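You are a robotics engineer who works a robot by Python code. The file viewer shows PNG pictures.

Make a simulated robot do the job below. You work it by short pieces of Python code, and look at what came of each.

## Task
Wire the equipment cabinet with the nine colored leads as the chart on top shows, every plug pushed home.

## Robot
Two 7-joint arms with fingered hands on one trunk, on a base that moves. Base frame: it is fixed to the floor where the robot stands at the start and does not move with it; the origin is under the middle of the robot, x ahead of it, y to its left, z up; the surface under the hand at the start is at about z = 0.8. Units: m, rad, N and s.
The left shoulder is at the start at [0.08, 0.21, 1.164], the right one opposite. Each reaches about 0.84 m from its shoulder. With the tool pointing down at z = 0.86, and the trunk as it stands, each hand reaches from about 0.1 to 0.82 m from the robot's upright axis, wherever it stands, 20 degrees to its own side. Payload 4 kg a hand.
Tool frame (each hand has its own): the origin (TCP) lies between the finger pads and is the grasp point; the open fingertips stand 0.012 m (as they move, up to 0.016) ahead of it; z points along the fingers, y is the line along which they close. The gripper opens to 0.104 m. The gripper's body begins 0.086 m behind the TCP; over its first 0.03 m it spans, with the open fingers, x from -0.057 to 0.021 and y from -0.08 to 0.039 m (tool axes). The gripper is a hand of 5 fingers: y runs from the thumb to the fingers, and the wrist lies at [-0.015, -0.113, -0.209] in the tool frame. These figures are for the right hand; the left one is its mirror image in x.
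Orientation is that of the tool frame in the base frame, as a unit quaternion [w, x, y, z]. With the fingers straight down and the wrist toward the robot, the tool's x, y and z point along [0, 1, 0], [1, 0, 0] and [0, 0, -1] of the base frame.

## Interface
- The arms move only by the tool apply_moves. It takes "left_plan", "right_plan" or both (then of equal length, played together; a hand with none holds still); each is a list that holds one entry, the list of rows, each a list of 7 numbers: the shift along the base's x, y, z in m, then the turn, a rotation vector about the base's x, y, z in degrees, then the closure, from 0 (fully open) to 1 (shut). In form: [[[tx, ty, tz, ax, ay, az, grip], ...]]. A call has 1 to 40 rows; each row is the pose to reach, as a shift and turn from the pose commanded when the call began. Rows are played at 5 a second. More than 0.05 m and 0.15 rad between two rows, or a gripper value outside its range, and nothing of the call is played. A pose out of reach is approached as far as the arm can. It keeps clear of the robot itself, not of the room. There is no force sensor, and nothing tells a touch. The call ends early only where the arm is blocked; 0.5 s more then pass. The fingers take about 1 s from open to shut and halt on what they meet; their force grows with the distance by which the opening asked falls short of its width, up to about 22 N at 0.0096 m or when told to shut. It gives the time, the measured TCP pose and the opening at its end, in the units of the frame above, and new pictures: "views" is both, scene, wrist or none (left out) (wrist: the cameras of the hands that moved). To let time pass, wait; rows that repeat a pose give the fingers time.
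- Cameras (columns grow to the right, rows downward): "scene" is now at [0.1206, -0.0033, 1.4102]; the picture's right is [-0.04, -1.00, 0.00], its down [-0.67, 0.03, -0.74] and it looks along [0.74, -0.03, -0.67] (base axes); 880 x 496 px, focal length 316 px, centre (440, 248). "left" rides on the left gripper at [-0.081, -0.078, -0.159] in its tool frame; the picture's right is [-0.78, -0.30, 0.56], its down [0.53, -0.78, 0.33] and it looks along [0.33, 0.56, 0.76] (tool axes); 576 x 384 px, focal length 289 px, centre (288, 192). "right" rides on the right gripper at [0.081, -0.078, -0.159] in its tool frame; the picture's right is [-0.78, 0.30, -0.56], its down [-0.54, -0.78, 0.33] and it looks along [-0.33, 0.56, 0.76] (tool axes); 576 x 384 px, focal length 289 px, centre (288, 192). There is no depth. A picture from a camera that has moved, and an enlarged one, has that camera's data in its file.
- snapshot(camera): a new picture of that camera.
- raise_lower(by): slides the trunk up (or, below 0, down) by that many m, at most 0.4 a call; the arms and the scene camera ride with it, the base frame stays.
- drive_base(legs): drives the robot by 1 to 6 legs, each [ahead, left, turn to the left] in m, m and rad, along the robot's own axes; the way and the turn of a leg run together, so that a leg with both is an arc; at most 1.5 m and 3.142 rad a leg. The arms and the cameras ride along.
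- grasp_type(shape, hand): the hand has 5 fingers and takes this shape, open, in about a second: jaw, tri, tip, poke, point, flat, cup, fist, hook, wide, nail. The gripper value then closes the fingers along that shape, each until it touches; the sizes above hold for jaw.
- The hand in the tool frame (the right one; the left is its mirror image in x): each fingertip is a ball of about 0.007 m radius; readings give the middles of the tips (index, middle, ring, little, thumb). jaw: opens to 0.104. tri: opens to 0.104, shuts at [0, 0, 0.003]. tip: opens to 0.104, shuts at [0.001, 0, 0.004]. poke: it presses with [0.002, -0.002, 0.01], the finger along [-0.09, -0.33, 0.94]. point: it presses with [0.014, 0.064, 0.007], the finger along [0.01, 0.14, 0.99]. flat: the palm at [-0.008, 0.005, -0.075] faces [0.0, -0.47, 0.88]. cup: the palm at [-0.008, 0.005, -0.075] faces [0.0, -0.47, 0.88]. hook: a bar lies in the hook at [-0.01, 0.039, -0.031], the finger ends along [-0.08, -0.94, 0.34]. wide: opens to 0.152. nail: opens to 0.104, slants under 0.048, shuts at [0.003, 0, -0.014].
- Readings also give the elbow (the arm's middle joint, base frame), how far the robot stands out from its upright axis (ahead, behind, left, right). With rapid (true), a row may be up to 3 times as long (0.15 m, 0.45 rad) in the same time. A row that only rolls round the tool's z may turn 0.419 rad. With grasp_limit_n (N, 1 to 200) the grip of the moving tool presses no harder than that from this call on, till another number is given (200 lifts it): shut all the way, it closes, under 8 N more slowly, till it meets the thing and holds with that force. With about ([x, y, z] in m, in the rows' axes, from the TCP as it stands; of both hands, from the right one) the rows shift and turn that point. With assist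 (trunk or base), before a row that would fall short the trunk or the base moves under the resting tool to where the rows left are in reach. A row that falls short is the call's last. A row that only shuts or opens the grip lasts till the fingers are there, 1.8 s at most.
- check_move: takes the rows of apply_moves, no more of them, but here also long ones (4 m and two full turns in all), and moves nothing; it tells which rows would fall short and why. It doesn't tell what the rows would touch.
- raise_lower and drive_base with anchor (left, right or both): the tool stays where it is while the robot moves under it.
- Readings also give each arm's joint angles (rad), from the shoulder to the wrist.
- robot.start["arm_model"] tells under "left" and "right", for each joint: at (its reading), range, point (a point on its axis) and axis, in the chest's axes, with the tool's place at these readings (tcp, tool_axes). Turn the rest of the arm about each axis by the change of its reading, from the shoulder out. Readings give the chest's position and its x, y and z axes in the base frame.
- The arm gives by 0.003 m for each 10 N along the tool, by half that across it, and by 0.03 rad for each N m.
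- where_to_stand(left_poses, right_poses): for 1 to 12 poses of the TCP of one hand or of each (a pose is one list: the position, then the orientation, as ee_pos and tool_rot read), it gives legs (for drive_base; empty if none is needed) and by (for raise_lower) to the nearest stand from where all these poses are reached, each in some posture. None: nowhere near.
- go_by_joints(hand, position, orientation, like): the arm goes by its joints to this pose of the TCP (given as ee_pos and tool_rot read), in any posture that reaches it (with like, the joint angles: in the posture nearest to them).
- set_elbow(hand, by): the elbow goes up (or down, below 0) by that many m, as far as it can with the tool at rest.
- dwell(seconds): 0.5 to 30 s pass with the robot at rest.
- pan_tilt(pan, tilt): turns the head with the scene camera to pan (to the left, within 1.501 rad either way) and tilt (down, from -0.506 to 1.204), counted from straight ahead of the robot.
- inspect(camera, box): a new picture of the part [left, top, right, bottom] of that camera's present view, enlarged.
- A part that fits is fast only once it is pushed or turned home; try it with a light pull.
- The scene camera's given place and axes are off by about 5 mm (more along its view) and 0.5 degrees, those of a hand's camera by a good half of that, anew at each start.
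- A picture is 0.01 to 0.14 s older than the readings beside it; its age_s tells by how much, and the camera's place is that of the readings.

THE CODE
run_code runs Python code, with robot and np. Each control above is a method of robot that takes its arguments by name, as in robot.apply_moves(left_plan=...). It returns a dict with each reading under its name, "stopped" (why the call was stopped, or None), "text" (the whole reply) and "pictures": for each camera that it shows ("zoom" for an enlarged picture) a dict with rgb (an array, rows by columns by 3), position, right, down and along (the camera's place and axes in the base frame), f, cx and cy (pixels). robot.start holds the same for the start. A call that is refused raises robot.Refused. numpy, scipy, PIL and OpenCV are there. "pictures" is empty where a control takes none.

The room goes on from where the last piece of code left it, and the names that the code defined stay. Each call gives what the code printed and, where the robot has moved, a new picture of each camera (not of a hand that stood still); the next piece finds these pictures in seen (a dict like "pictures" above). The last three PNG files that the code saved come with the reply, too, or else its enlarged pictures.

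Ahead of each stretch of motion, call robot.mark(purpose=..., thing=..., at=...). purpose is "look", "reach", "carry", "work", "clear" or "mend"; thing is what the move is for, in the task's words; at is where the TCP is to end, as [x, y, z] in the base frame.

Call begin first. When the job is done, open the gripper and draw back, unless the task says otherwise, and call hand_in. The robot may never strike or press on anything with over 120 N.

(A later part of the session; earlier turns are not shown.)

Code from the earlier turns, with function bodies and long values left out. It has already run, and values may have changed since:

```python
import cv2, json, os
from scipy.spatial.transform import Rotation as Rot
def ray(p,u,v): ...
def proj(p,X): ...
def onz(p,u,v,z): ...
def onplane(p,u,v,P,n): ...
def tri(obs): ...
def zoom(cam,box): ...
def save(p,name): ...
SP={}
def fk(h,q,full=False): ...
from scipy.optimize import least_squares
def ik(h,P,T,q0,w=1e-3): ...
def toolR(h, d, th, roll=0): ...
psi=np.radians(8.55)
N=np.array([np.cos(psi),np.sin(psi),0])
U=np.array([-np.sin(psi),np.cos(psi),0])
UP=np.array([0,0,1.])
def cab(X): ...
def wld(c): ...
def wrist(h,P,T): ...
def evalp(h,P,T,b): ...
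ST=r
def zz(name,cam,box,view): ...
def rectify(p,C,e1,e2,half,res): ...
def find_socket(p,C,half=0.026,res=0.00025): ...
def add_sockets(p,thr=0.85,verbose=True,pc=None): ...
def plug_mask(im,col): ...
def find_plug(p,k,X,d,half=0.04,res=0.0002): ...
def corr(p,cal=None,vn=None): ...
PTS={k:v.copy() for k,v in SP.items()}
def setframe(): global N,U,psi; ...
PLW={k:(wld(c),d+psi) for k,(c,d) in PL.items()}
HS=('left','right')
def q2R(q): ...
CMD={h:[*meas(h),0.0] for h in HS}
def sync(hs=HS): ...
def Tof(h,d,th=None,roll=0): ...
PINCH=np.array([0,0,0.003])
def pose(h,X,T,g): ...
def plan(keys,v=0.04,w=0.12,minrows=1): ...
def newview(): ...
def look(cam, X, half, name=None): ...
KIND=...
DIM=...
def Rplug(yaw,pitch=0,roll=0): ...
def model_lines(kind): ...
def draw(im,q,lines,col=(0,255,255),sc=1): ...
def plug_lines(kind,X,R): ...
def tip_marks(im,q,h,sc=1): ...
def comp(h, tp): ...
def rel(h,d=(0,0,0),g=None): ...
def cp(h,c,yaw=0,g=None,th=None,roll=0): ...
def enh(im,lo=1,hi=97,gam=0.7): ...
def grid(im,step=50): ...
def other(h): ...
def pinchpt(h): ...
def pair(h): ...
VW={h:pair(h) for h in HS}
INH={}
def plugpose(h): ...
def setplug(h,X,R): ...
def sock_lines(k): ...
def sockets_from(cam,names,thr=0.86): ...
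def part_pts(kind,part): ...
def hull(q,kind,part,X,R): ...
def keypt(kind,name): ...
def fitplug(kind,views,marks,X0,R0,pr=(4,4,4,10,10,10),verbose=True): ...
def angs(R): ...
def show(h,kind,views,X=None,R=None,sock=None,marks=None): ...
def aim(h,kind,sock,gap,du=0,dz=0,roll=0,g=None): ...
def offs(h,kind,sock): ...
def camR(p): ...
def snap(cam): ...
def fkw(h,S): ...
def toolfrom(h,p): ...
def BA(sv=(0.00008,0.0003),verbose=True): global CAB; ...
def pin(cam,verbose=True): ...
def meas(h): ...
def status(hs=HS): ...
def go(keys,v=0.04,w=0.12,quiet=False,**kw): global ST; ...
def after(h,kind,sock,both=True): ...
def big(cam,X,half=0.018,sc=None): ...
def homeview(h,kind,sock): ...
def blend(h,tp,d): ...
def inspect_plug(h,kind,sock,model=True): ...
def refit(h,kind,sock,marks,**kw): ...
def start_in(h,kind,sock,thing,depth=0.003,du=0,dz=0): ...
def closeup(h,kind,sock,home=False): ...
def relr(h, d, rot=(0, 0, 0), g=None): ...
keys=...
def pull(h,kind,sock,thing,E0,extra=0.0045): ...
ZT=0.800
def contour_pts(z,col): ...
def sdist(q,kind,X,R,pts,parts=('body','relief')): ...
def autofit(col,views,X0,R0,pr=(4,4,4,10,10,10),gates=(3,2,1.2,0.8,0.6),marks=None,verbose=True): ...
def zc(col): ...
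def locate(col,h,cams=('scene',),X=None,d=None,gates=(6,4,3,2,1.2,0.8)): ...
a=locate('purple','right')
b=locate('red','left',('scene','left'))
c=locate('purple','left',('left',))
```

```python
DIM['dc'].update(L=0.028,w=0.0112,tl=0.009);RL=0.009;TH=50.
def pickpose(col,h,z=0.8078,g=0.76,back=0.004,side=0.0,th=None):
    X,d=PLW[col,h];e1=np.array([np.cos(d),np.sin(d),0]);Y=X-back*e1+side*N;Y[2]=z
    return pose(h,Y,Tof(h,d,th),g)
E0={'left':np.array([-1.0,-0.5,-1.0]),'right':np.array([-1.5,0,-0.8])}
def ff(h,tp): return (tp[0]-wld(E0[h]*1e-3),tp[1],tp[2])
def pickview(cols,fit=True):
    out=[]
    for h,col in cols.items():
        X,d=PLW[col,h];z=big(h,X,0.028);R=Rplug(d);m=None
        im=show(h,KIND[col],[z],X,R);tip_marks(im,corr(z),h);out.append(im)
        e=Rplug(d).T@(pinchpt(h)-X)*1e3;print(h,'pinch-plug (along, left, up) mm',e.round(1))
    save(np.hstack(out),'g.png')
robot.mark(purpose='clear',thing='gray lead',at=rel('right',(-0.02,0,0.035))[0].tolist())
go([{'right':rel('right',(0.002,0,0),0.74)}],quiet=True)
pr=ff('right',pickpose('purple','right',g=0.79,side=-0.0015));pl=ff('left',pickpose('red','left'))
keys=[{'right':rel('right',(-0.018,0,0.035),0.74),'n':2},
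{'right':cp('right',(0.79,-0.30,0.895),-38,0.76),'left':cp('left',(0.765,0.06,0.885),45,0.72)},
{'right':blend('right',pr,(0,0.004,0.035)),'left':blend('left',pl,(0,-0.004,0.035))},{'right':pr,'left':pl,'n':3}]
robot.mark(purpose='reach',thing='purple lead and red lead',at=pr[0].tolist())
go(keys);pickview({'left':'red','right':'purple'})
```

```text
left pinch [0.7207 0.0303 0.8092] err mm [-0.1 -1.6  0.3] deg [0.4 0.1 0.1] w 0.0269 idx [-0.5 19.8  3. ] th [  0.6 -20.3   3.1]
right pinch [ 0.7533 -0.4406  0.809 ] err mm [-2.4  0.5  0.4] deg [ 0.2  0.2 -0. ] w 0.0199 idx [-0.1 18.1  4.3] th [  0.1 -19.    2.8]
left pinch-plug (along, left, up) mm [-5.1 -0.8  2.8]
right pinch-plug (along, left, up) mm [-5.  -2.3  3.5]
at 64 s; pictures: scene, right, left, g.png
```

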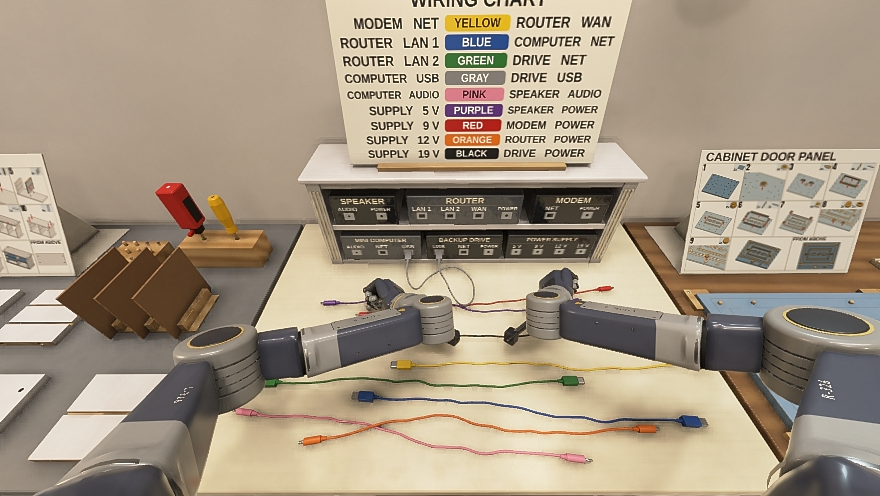

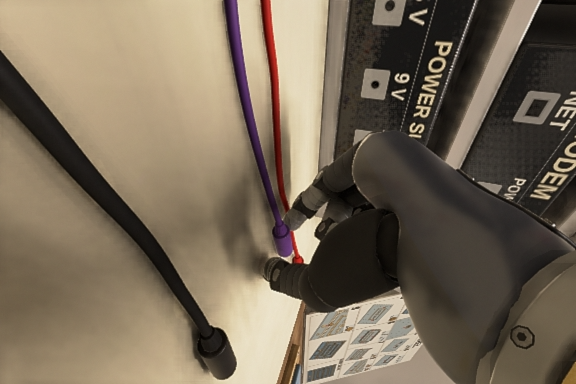

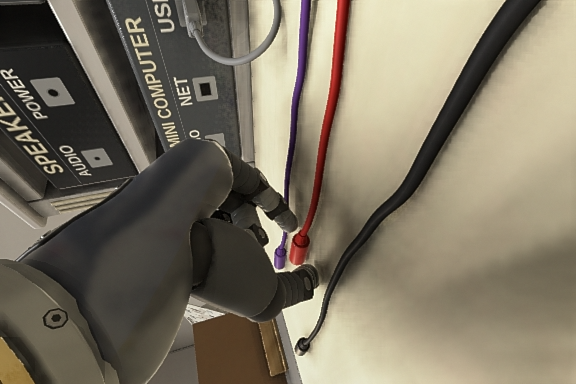

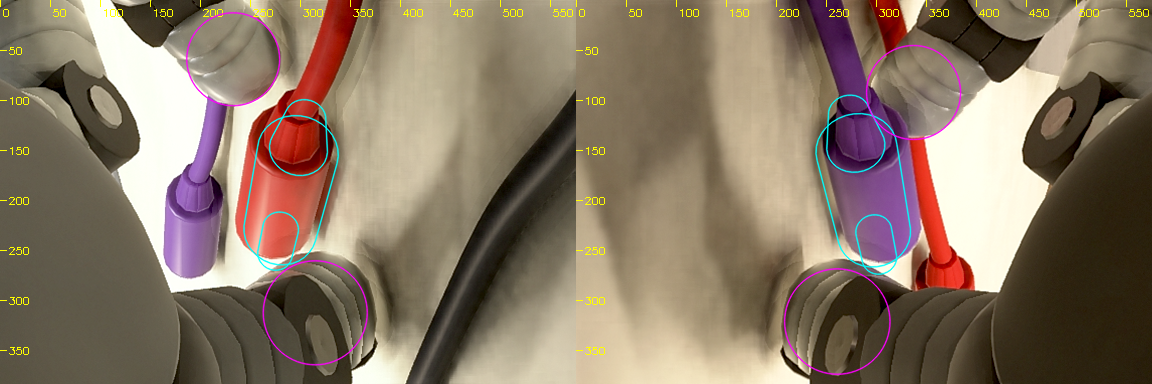

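```python
def close(cols,dz=-0.001):
    go([{h:rel(h,(0,0,dz)) for h in cols},{h:rel(h,(0,0,dz),1.0) for h in cols}])
    out=[]
    for h,col in cols.items():
        X,d=PLW[col,h];R=Rplug(d);X=pinchpt(h)+R@np.array([0.0045,0,-0.003]);z=big(h,X,0.022)
        if col not in('black','gray'): X,R,m=autofit(col,[z],X,R,pr=(1.5,3,3,3 if KIND[col]=='net' else 0.1,4,4))
        setplug(h,X,R);out.append(show(h,KIND[col],[z]));print(h,'in hand',(Rplug(d).T@(X-pinchpt(h))*1e3).round(1))
    save(np.hstack(out),'g.png')
close({'left':'red','right':'purple'})
```

```text
left pinch [0.7204 0.0307 0.8087] err mm [-0.4 -1.2  0.9] deg [ 0.3 -0.2  0.2] w 0.0037 idx [ 0.4 13.   5. ] th [  0.1 -11.2   3. ]
right pinch [ 0.7527 -0.4419  0.8084] err mm [-3.  -0.8  0.8] deg [ 0.1  0.1 -0.1] w 0.002 idx [ 0.7 10.8  5.1] th [ -0.5 -12.    5. ]
red fit [-2.  -0.2  0.4  0.   0.1  1.5] n [89] sd [1.3 0.9 0.4 0.1 1.7 3.3]
left in hand [ 2.5 -0.2 -2.6]
purple fit [-0.5  4.5 -1.9 -0.   6.4 17.3] n [97] sd [1.3 0.6 0.3 0.1 0.6 0.7]
right in hand [ 4.   4.5 -4.9]
at 65 s; pictures: scene, right, left, g.png
```

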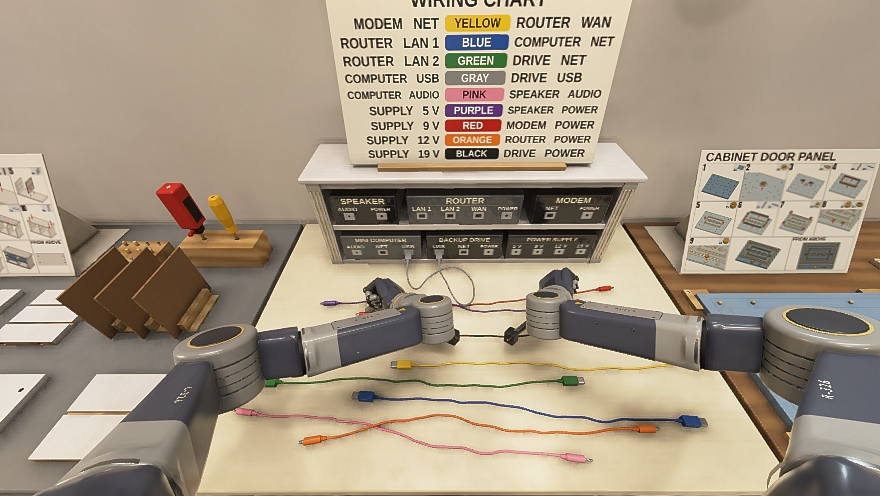

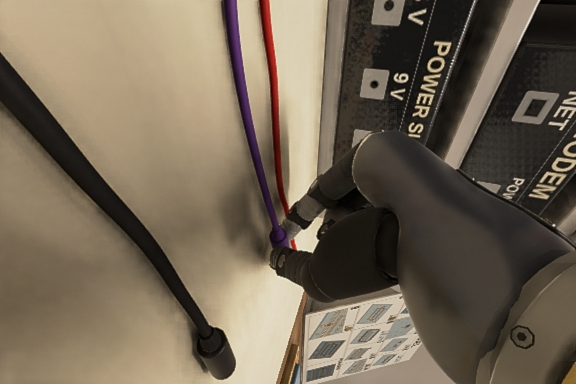

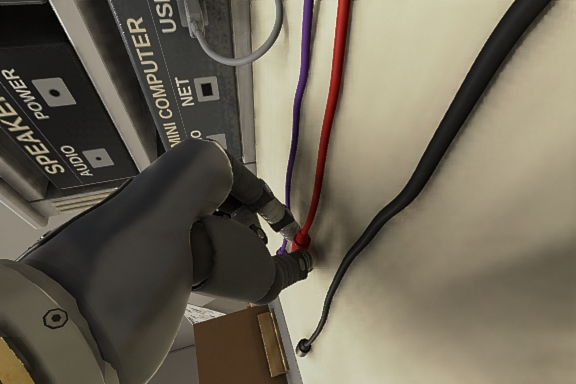

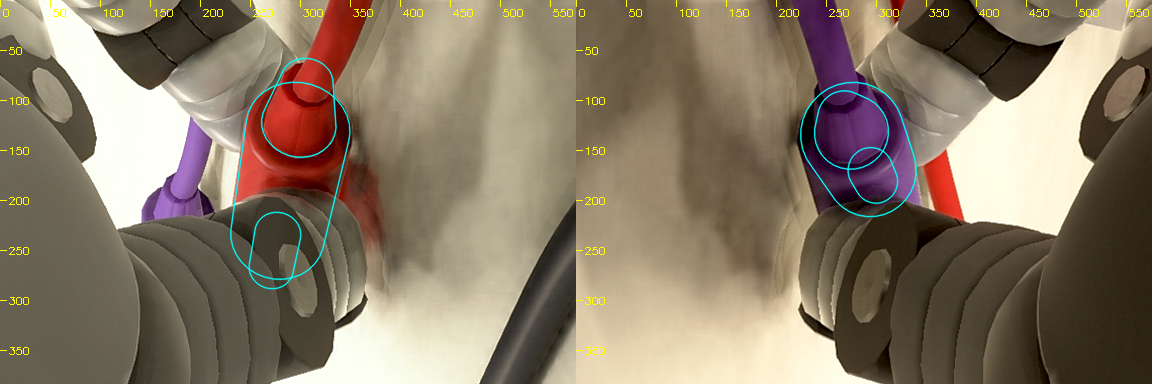

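```python
def occl(q,pts,cam):
    bad=np.zeros(len(pts),bool)
    for h in HS:
        P,T=meas(h);ft=np.array(ST[h+'_fingertips'])
        i,dr,r=(4,np.array([0,0.15,0.99]),0.0102) if h==cam else (0,np.array([0,-0.4,0.92]),0.0092)
        for t in np.linspace(0,0.04,11):
            X=P+T@(ft[i]-t*dr);dep=(X-q['position'])@q['along']
            if dep>0.02: bad|=np.linalg.norm(pts-proj(q,X),axis=1)<(r+0.05*t)*q['f']/dep
    return bad
_cp0=contour_pts
def contour_pts(z,col):
    c=_cp0(z,col)
    return c[~occl(corr(z),c,z['cam'])] if len(c) and z['cam']!='scene' else c
def close(cols,dz=-0.001):
    go([{h:rel(h,(0,0,dz)) for h in cols},{h:rel(h,(0,0,dz),1.0) for h in cols}]);heldfit(cols)
def heldfit(cols):
    out=[]
    for h,col in cols.items():
        X,d=PLW[col,h];R=Rplug(d);X=pinchpt(h)+R@np.array([0.004,0,-0.003]);z=big(h,X,0.022)
        if col not in('black','gray'): X,R,m=autofit(col,[z],X,R,pr=(1.0,2,2,3 if KIND[col]=='net' else 0.1,2,2))
        setplug(h,X,R);out.append(show(h,KIND[col],[z]));print(h,'in hand',(Rplug(d).T@(X-pinchpt(h))*1e3).round(1))
    save(np.hstack(out),'g.png')
heldfit({'left':'red','right':'purple'})
def aim0(h,kind,sock,gap,du=0,dz=0,g=None):
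    D=DIM[kind];x,Rh=INH[h];Rd=Rplug(psi);X=SP[sock]-N*(D['L']/2+D['tl']+gap)+du*U+dz*UP
    T=Rd@Rh.T;return ff(h,(X-T@x,T,g))
def inspect_plug(h,col,sock,fit=True,pr=(3,3,3,None,8,8)):
    kind=KIND[col];pin(h);pin(other(h));status([h]);X,R=plugpose(h)
    VW[h]=[big(h,X,0.02),big(other(h),X+0.003*N,0.028)];m=None
    if fit:
        pr=list(pr);pr[3]=5 if 'h' in DIM[kind] else 0.1
        X,R,m=autofit(col,VW[h],X,R,pr=pr);setplug(h,X,R)
    offs(h,kind,sock);print('in hand',(cab(X-pinchpt(h))*1e3).round(1))
    z=big(other(h),X+0.019*N,0.014)
    save(np.hstack([show(h,kind,VW[h],sock=sock,marks=m),show(h,kind,[z],sock=sock)[:,96:480]]),'g.png')
tr=aim0('right','dc','v5',0.007)
keys=[{'left':rel('left',(0,-0.004,0.03)),'right':rel('right',(0,0.004,0.03)),'n':2.5},
{'left':cp('left',(0.735,-0.045,0.88),48),'right':cp('right',(0.785,-0.375,0.862),-38)},
{'left':cp('left',(0.775,-0.125,0.888),3),'right':blend('right',tr,(-0.015,-0.002,0.002))},{'right':tr,'n':2}]
robot.mark(purpose='carry',thing='purple lead',at=tr[0].tolist())
go(keys,quiet=True);inspect_plug('right','purple','v5');status(['left'])
```

```text
red fit [-1.1 -0.3 -1.8 -0.  10.   2.6] n [64] sd [0.9 0.6 0.3 0.1 0.7 1.9]
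left in hand [ 2.9 -0.3 -4.8]
purple fit [-0.5  0.3  0.2  0.  -1.5  0.8] n [67] sd [0.9 0.6 0.3 0.1 1.3 1.8]
right in hand [ 3.5  0.3 -2.8]
pin right21 7 [-1.7  0.3  0.3 -0.6 -1.9  0.9] rms 0.17
pin left21 2 [ 0.1 -0.1  1.1  0.2 -0.1 -0.5] rms 0.45
right pinch [ 0.8516 -0.3293  0.8454] err mm [-2.1 -0.7 -1.1] deg [-0.1  0.4  0. ] w 0.0035 idx [2.  9.3 4.9] th [  1.  -10.8   2.4]
purple fit [-1.4  0.  -1.2 -0.  -0.2 -0.3] n [77, 58] sd [0.2 0.3 0.2 0.1 0.8 1.6]
right end-socket mm [-9.  -0.8 -1.6] angles [-0.3 -0.2 -0.1]
in hand [ 2.1  0.3 -4.1]
left pinch [ 0.7731 -0.1252  0.887 ] err mm [-1.9 -0.2 -1. ] deg [-0.2  0.1  0.2] w 0.0 idx [-2.2  3.9  3.7] th [-0.1 -3.8  1.8]
at 70 s; pictures: scene, right, left, g.png
```

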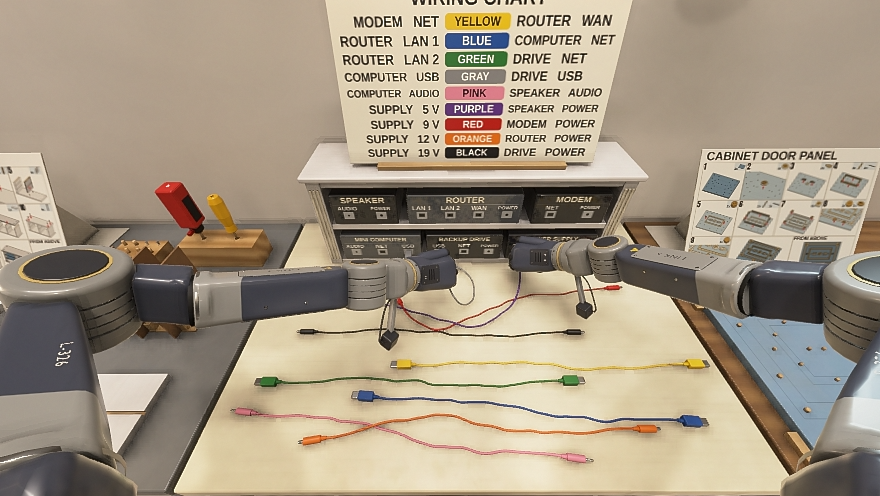

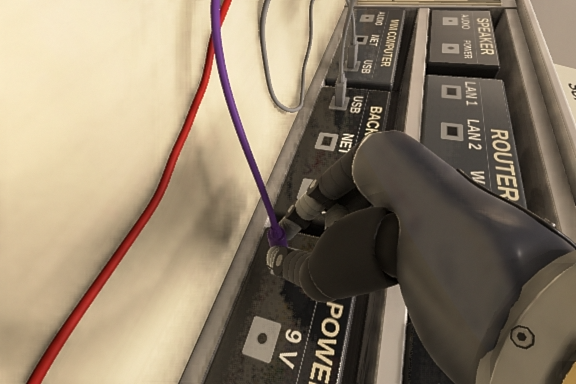

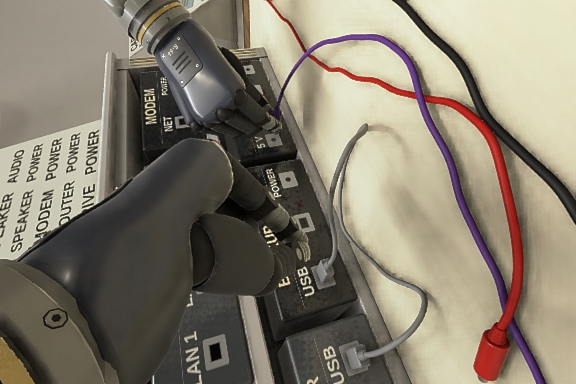

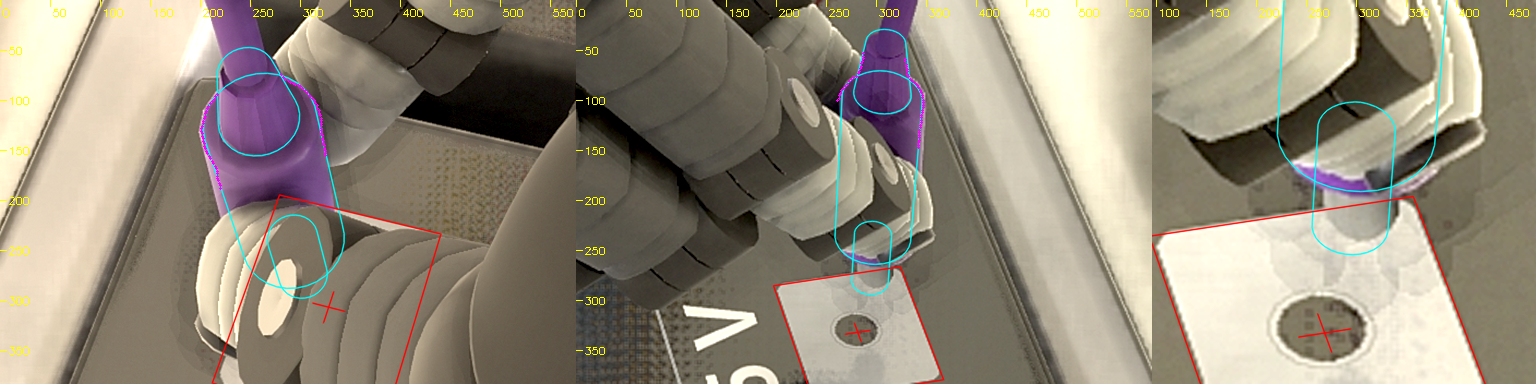

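```python
E0['right']=cab(meas('right')[0]-CMD['right'][0])*1e3
start_in('right','dc','v5','purple lead',depth=0.004,du=-0.0005,dz=0.0003)
```

```text
right pinch [ 0.865  -0.3292  0.8475] err mm [-1.7 -0.8 -0.8] deg [-0.1  0.3 -0.2] w 0.0032 idx [0.6 8.7 4.9] th [ 5.  -9.4  2.9]
right end-socket mm [ 4.4 -0.7  0.6] angles [-0.2  0.1 -0. ]
at 72 s; pictures: scene, right, g.png
```

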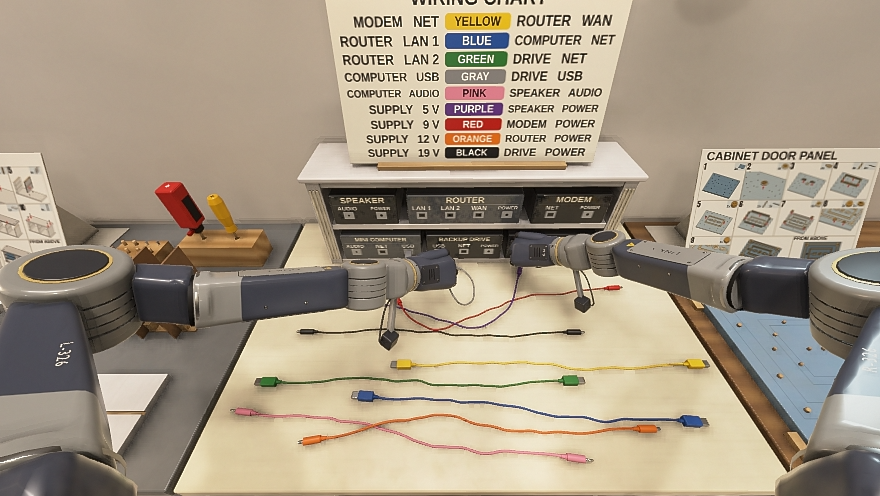

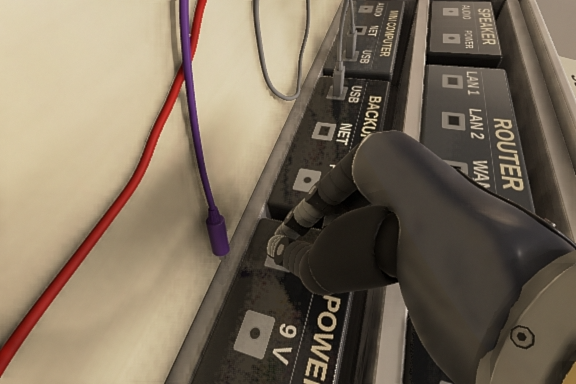

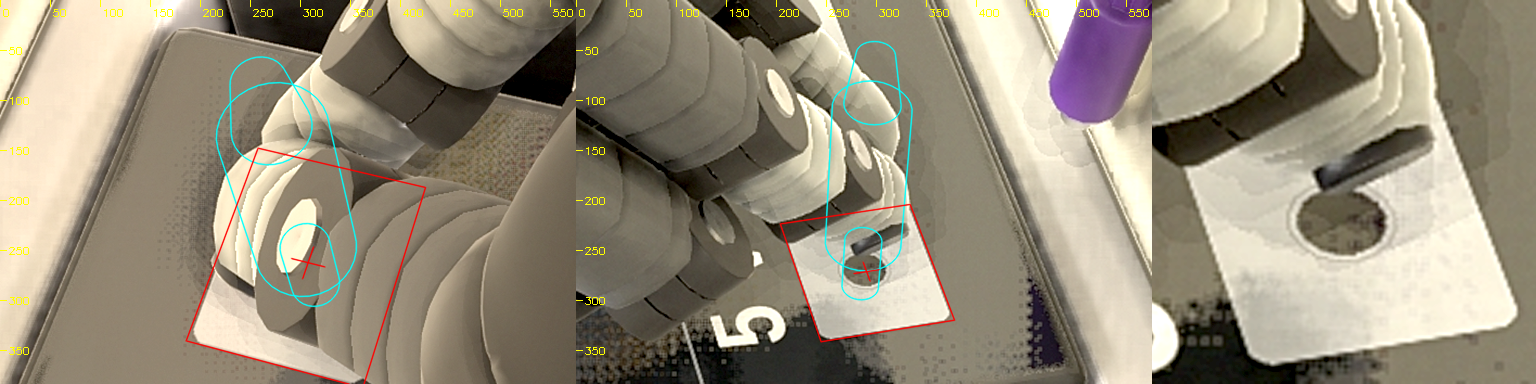

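```python
q=corr(snap('right'));A=onz(q,220,248,0.8056);B=onz(q,215,219,0.8056);X=(A+B)/2;d=np.arctan2(*(A-B)[[1,0]]);print(cab(X),np.degrees(d-psi))
a=locate('purple','right',('right','left'),X,d)
save(np.vstack([a,np.hstack([enh(big('left',X,0.06)['rgb']),enh(big('scene',wld([0.74,-0.1,0.8]),0.12)['rgb'])])]),'g.png')
```

```text
[ 0.854  -0.3385  0.8056] -20.430670243963377
purple right [ 0.8566 -0.3385  0.8054] yaw -18.6 [168, 135]
at 72 s; pictures: g.png
```

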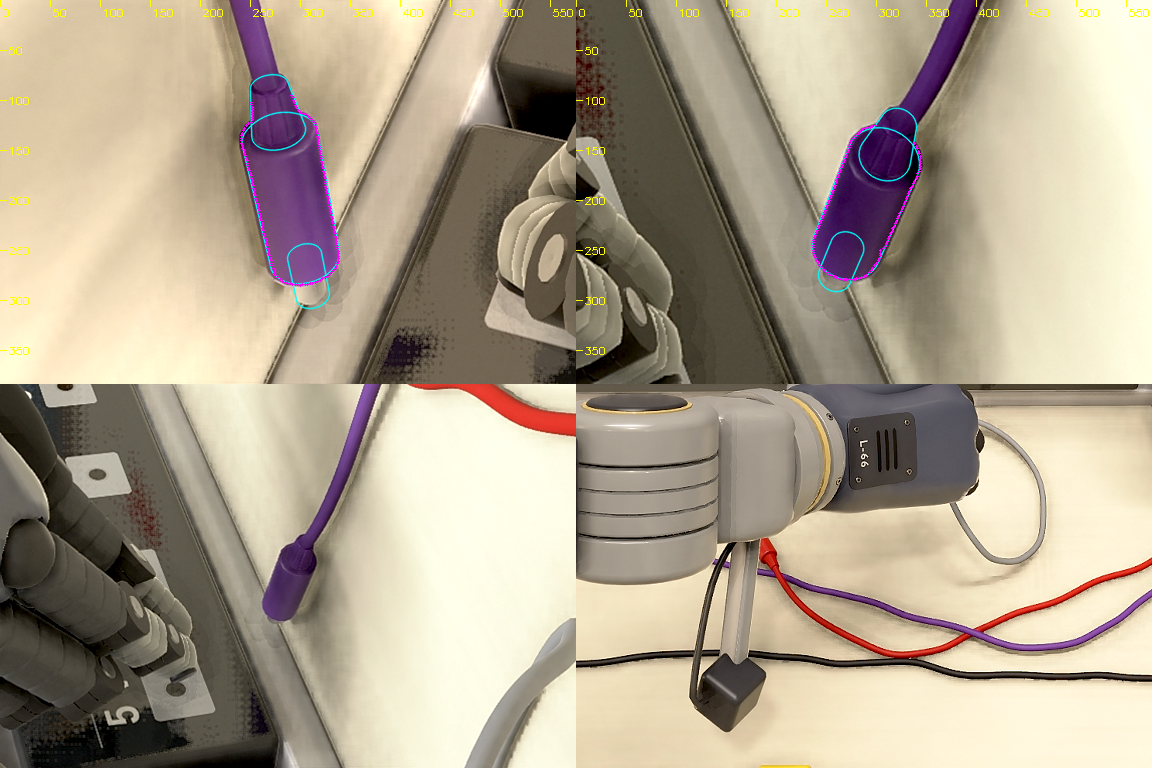

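```python
pr=ff('right',pickpose('purple','right',z=0.8065,g=0.78))
keys=[{'right':blend('right',pr,(0,0,0.022)),'n':4},{'right':pr,'n':3}]
robot.mark(purpose='mend',thing='purple lead',at=pr[0].tolist())
go(keys,grasp_limit_n=5);pin('right');pin('left')
X,d=PLW['purple','right'];print((Rplug(d).T@(pinchpt('right')-X)*1e3).round(1))
vs=[big('right',X,0.024),big('left',X,0.03)];im=show('right','dc',vs,X,Rplug(d));save(im,'g.png')
```

```text
right pinch [ 0.8531 -0.3374  0.8078] err mm [-1.9 -0.9  0.2] deg [ 0.2  0.2 -0. ] w 0.0231 idx [ 1.2 18.   3.9] th [ -0.2 -19.    2.7]
pin right23 4 [-0.5  0.4  0.1 -0.5 -1.2  0. ] rms 0.19
pin left23 4 [ 0.  -0.1  1.1  0.3 -0.2 -0.6] rms 0.38
[-3.4 -0.7  1.7]
at 74 s; pictures: scene, right, g.png
```

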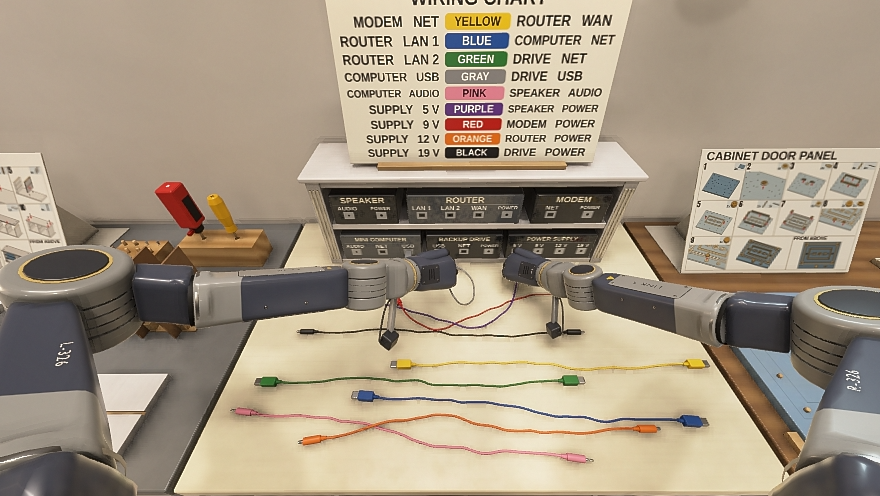

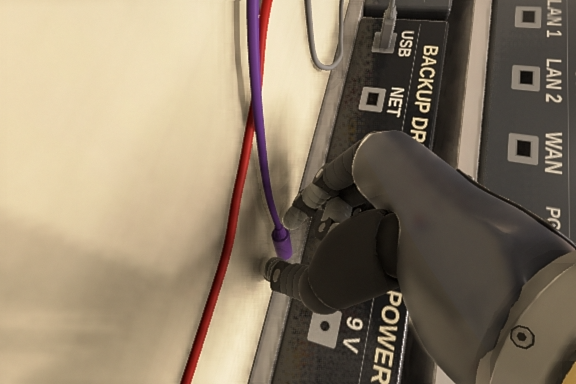

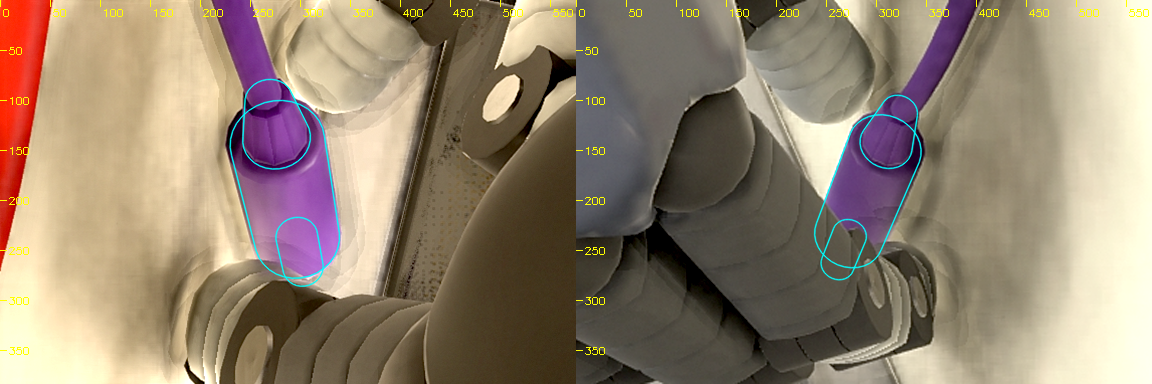

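```python
robot.mark(purpose='mend',thing='purple lead',at=pr[0].tolist())
go([{'right':rel('right',(0,0,0),1.0)}],grasp_limit_n=5);pin('right');pin('left')
X,d=PLW['purple','right'];vs=[big('right',X,0.024),big('left',X,0.03)]
X,R,m=autofit('purple',vs,X,Rplug(d),pr=(1,2,0.5,0.1,1,4));setplug('right',X,R);print((Rplug(d).T@(X-pinchpt('right'))*1e3).round(1),angs(R))
save(show('right','dc',vs,marks=m),'g.png');print(ST['clock'])
```

```text
right pinch [ 0.8528 -0.337   0.8082] err mm [-2.1 -0.4  0.6] deg [0.2 0.2 0. ] w 0.0096 idx [ 0.2 13.   5.1] th [  0.7 -13.7   3. ]
pin right24 5 [-0.7  0.5 -0.  -0.6 -1.5 -0.1] rms 0.16
pin left24 4 [ 0.  -0.1  1.2  0.3 -0.1 -0.6] rms 0.38
purple fit [-0.8  0.9 -0.1 -0.  -0.1  0.8] n [64, 65] sd [0.2 0.2 0.1 0.1 0.6 1.2]
[ 3.   1.5 -2.1] [-17.7   0.1  -0. ]
74.4
at 75 s; pictures: scene, right, g.png
```

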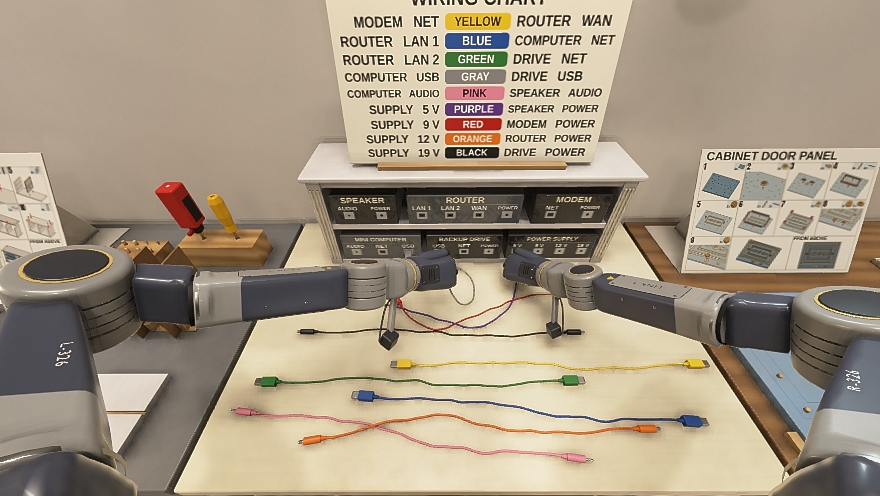

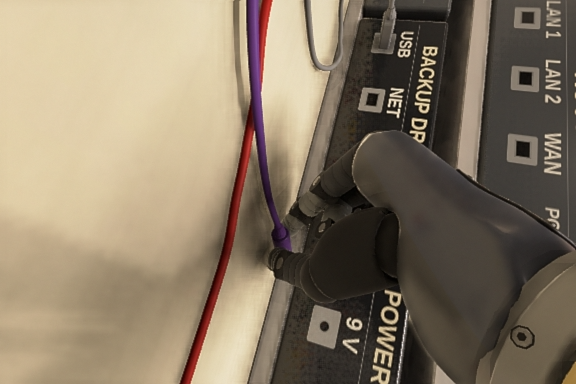

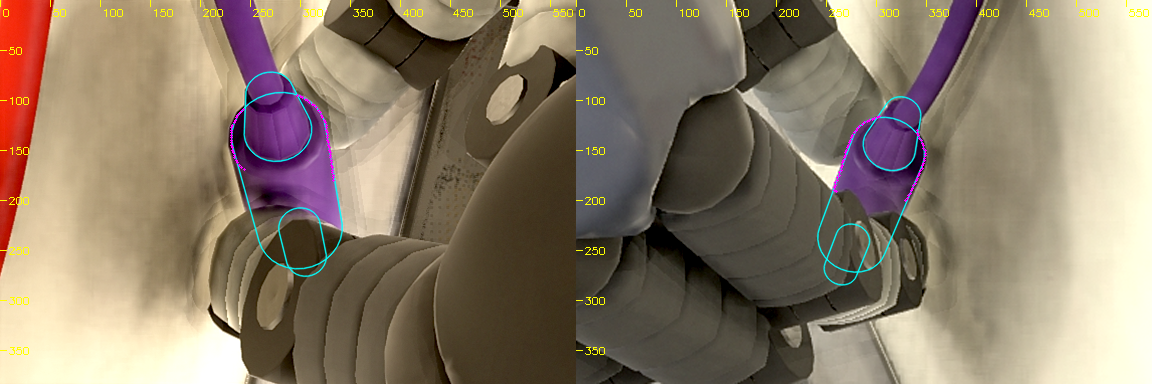

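```python
tr=aim0('right','dc','v5',0.005)
keys=[{'right':rel('right',(-0.001,0,0.012)),'n':2},{'right':blend('right',tr,(-0.003,0,-0.002)),'n':3},{'right':tr,'n':1}]
robot.mark(purpose='mend',thing='purple lead',at=tr[0].tolist())
go(keys,quiet=True);inspect_plug('right','purple','v5');print(ST['clock'])
```

```text
pin right25 7 [-0.7  1.1  0.   0.2 -0.2  1.7] rms 0.24
pin left25 2 [ 0.1 -0.1  1.1  0.2 -0.  -0.5] rms 0.44
right pinch [ 0.8546 -0.3303  0.845 ] err mm [-2.1 -1.3 -1. ] deg [-0.2  0.1  0.1] w 0.0057 idx [ 0.8 10.9  4.4] th [ -0.7 -11.9   3.3]
purple fit [ 0.3 -0.3 -0.6 -0.  -2.   0.4] n [88, 56] sd [0.2 0.2 0.2 0.1 0.7 1.2]
right end-socket mm [-4.7 -0.6  0.1] angles [ 0.5  1.9 -0.2]
in hand [ 3.3  1.2 -2.8]
76.3
at 76 s; pictures: scene, right, g.png
```

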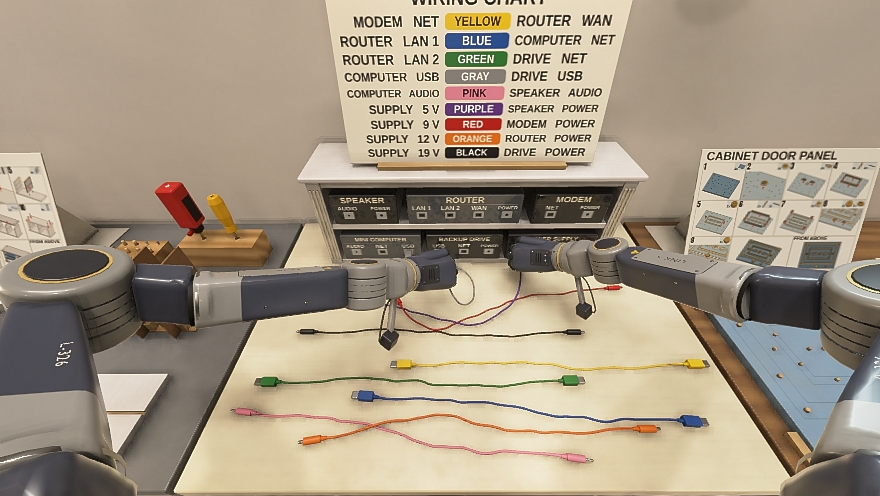

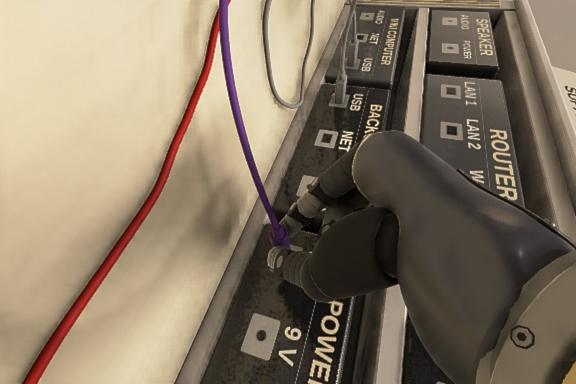

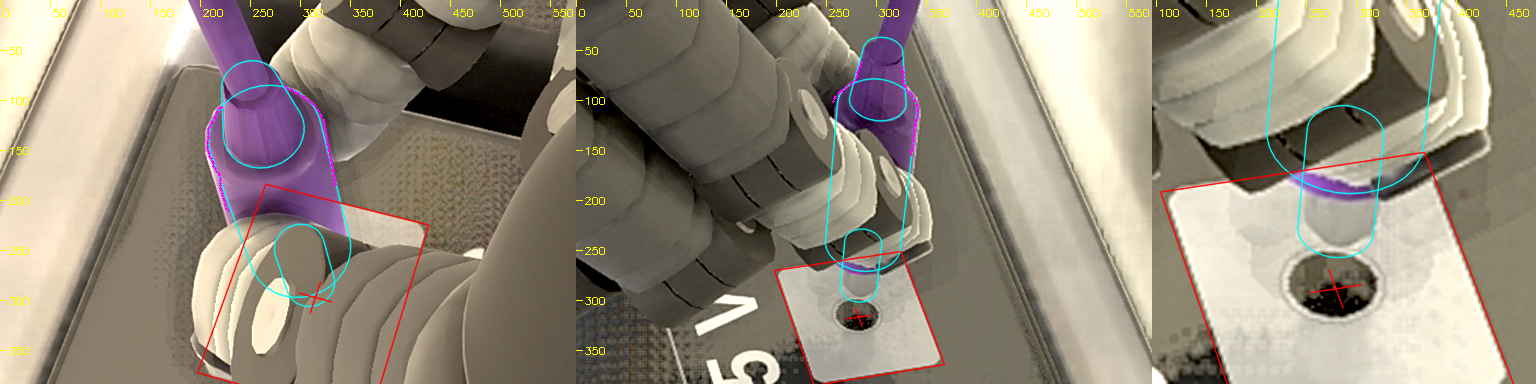

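```python
E0['right']=cab(meas('right')[0]-CMD['right'][0])*1e3
start_in('right','dc','v5','purple lead',depth=0.0045,du=-0.0003,dz=0.0004);print(ST['clock'])
```

```text
right pinch [ 0.8621 -0.3286  0.8465] err mm [-3.9 -0.1 -0.6] deg [0.1 0.2 0.2] w 0.0058 idx [ 0.8 11.5  4.6] th [  0.4 -10.8   2.5]
right end-socket mm [2.7 0.9 0.8] angles [ 0.1 -0.1  0.4]
77.6
at 78 s; pictures: scene, right, g.png
```

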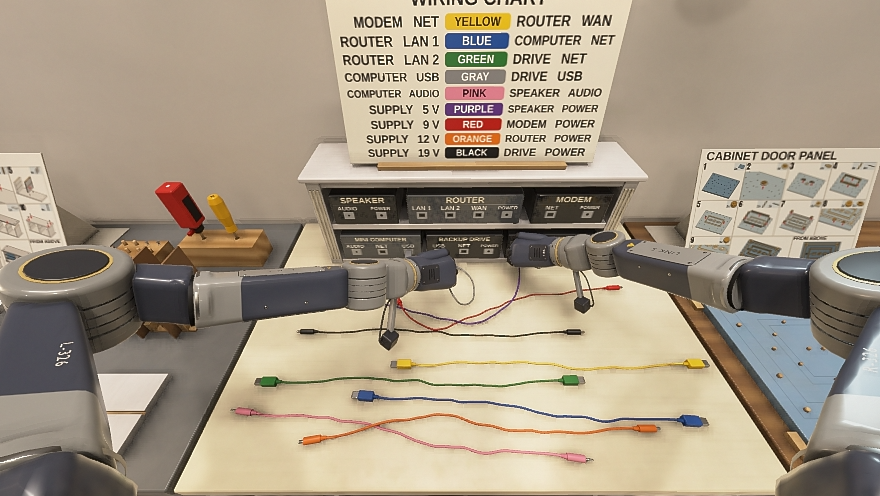

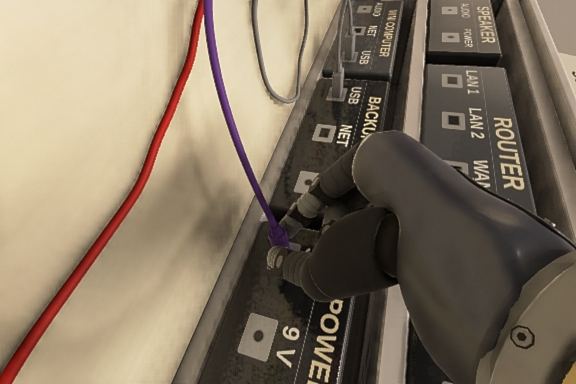

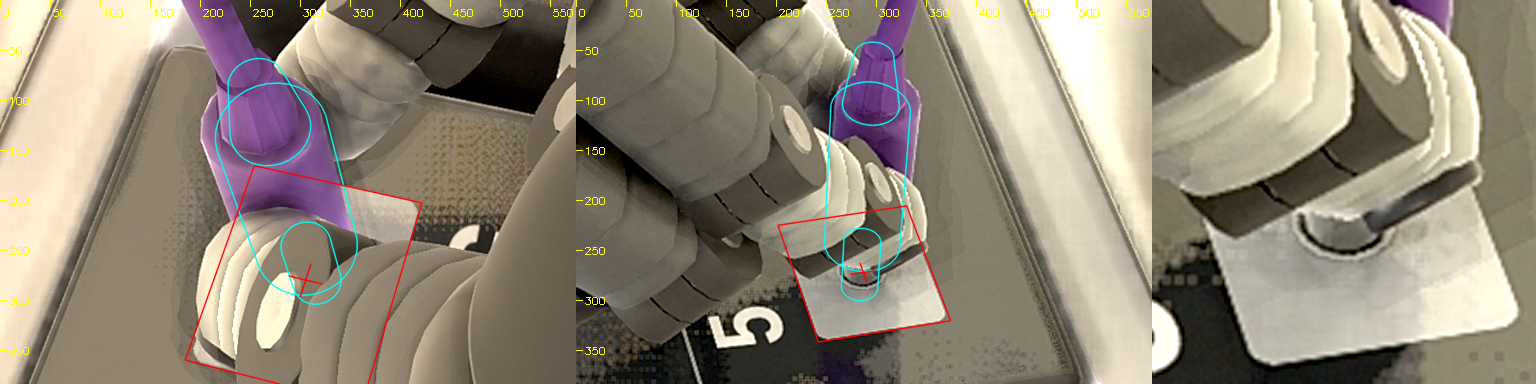

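```python
def refit_auto(h,col,sock,pr=(3,3,3,None,6,6),marks=None):
    kind=KIND[col];pr=list(pr);pr[3]=5 if 'h' in DIM[kind] else 0.1
    X,R,m=autofit(col,VW[h],*plugpose(h),pr=pr,marks=marks);setplug(h,X,R);offs(h,kind,sock);print('in hand',(cab(X-pinchpt(h))*1e3).round(1))
    return m
m=refit_auto('right','purple','v5');save(show('right','dc',VW['right'],sock='v5',marks=m),'g.png')
```

```text
purple fit [-1.8 -0.4 -0.5 -0.  -1.7 -2.2] n [86, 65] sd [0.2 0.3 0.1 0.1 0.7 1.4]
right end-socket mm [ 0.9 -0.3  0.9] angles [-2.1  1.6  0.4]
in hand [ 1.5  0.8 -3.3]
at 78 s; pictures: g.png
```

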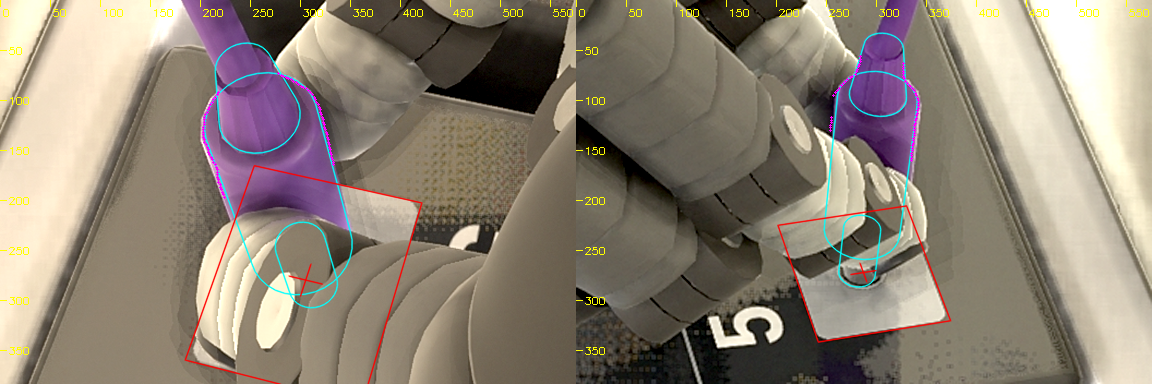

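```python
keys=[{'right':rel('right',(0.002,-0.0008,-0.0005)),'n':1},{'right':rel('right',(0.0135,-0.003,-0.0007)),'n':3}]
robot.mark(purpose='work',thing='purple lead',at=keys[-1]['right'][0].tolist())
go(keys,quiet=True,grasp_limit_n=12);closeup('right','dc','v5',home=True);refit_auto('right','purple','v5');print(ST['clock'])
```

```text
right pinch [ 0.8747 -0.329   0.8502] err mm [-4.8  2.5  3.8] deg [0.  0.3 0.2] w 0.0057 idx [1.4 6.2 2.7] th [ 0.2 -4.   0.7]
right end-socket mm [13.5 -0.8  4.6] angles [-2.1  1.5  0.3]
purple fit [ 0.8  3.3 -1.8 -0.  13.7  4.2] n [4, 16] sd [1.3 0.5 0.5 0.1 0.8 5. ]
right end-socket mm [14.   4.2 -2.6] angles [  2.3 -12.1   0.7]
in hand [ 2.5  4.1 -5.1]
78.9
at 79 s; pictures: scene, right, g.png
```

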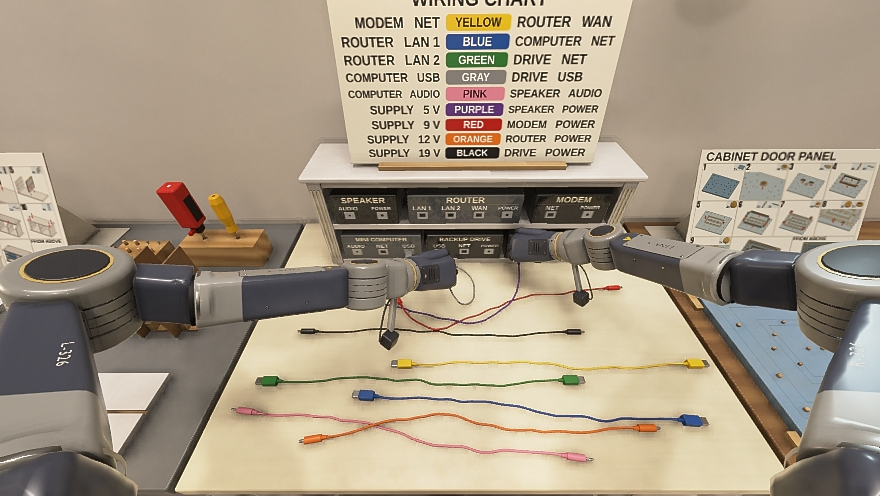

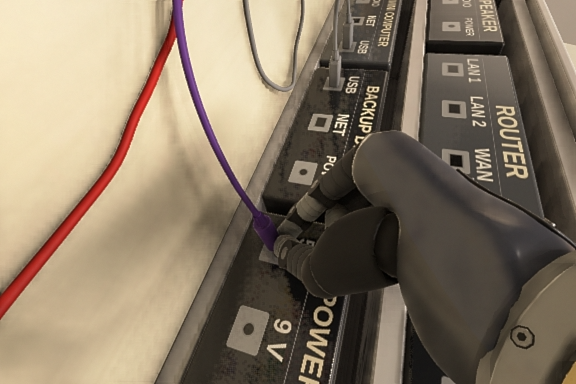

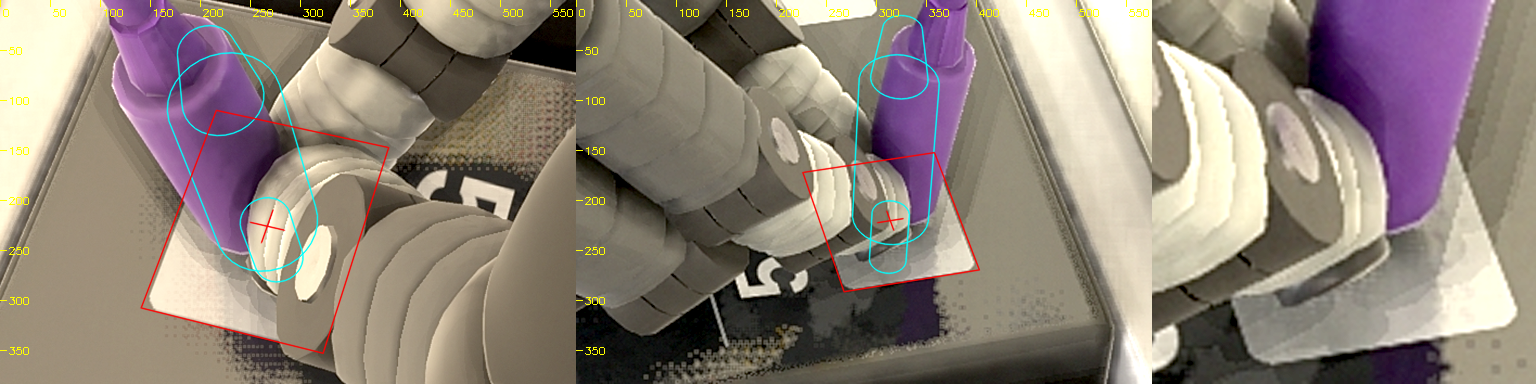

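```python
R0=Rplug(psi,np.radians(9));X0=SP['v5']+0.004*N-R0@keypt('dc','end')
vs=[big('right',X0,0.028),big('left',X0,0.03)]
X,R,m=autofit('purple',vs,X0,R0,pr=(4,3,3,0.1,6,6),gates=(4,3,2,1.2,0.8));print(cab(X+R@keypt('dc','end')-SP['v5'])*1e3,angs(R),cab(X))
PURP=(X,R)
save(show('right','dc',vs,X,R,sock='v5',marks=m),'g.png')
```

```text
purple fit [-0.   0.1  0.8  0.   1.3 -0.2] n [99, 125] sd [0.2 0.1 0.1 0.1 0.4 0.5]
[3.9164 0.0525 0.2622] [-0.2  7.7  0. ] [ 0.8668 -0.3282  0.84  ]
at 79 s; pictures: g.png
```

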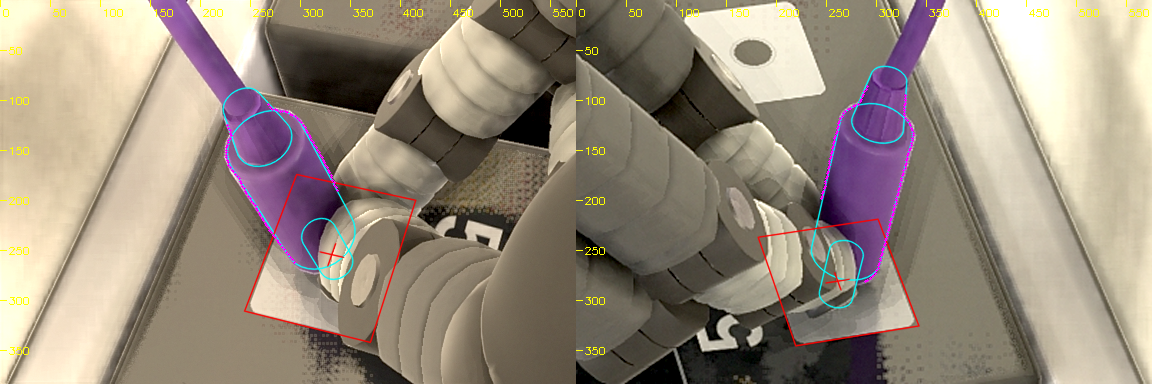

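```python
Y=PURP[0]-0.004*PURP[1][:,0]+0.0005*UP
tp=ff('right',(Y-CMD['right'][1]@PINCH,CMD['right'][1],0.78))
robot.mark(purpose='mend',thing='purple lead',at=tp[0].tolist())
go([{'right':rel('right',(-0.002,0.001,0.002),0.78),'n':2},{'right':tp,'n':3}]);pin('right');pin('left')
vs=[big('right',PURP[0],0.024),big('left',PURP[0],0.03)]
X,R,m=autofit('purple',vs,*PURP,pr=(3,3,3,0.1,6,6));print(cab(X+R@keypt('dc','end')-SP['v5'])*1e3,angs(R),cab(X-pinchpt('right'))*1e3)
save(show('right','dc',vs,X,R,sock='v5',marks=m),'g.png')
```

```text
right pinch [ 0.8624 -0.3258  0.8404] err mm [-2.4  1.1 -0.6] deg [-0.2  0.2 -0.1] w 0.0237 idx [ 0.3 18.9  3.8] th [  0.5 -20.    2.6]
pin right28 6 [-0.9  1.9 -0.5 -0.  -0.6 -0.3] rms 0.24
pin left28 2 [ 0.8 -0.2  1.   0.8  1.7 -0.8] rms 0.38
purple fit [-0.7  0.1  1.1 -0.   1.8  0.1] n [99, 78] sd [0.2 0.2 0.1 0.1 0.6 0.9]
[3.1744 0.2204 0.552 ] [-0.2  5.8  0. ] [ 2.8977 -0.0977  1.1224]
at 80 s; pictures: scene, right, g.png
```

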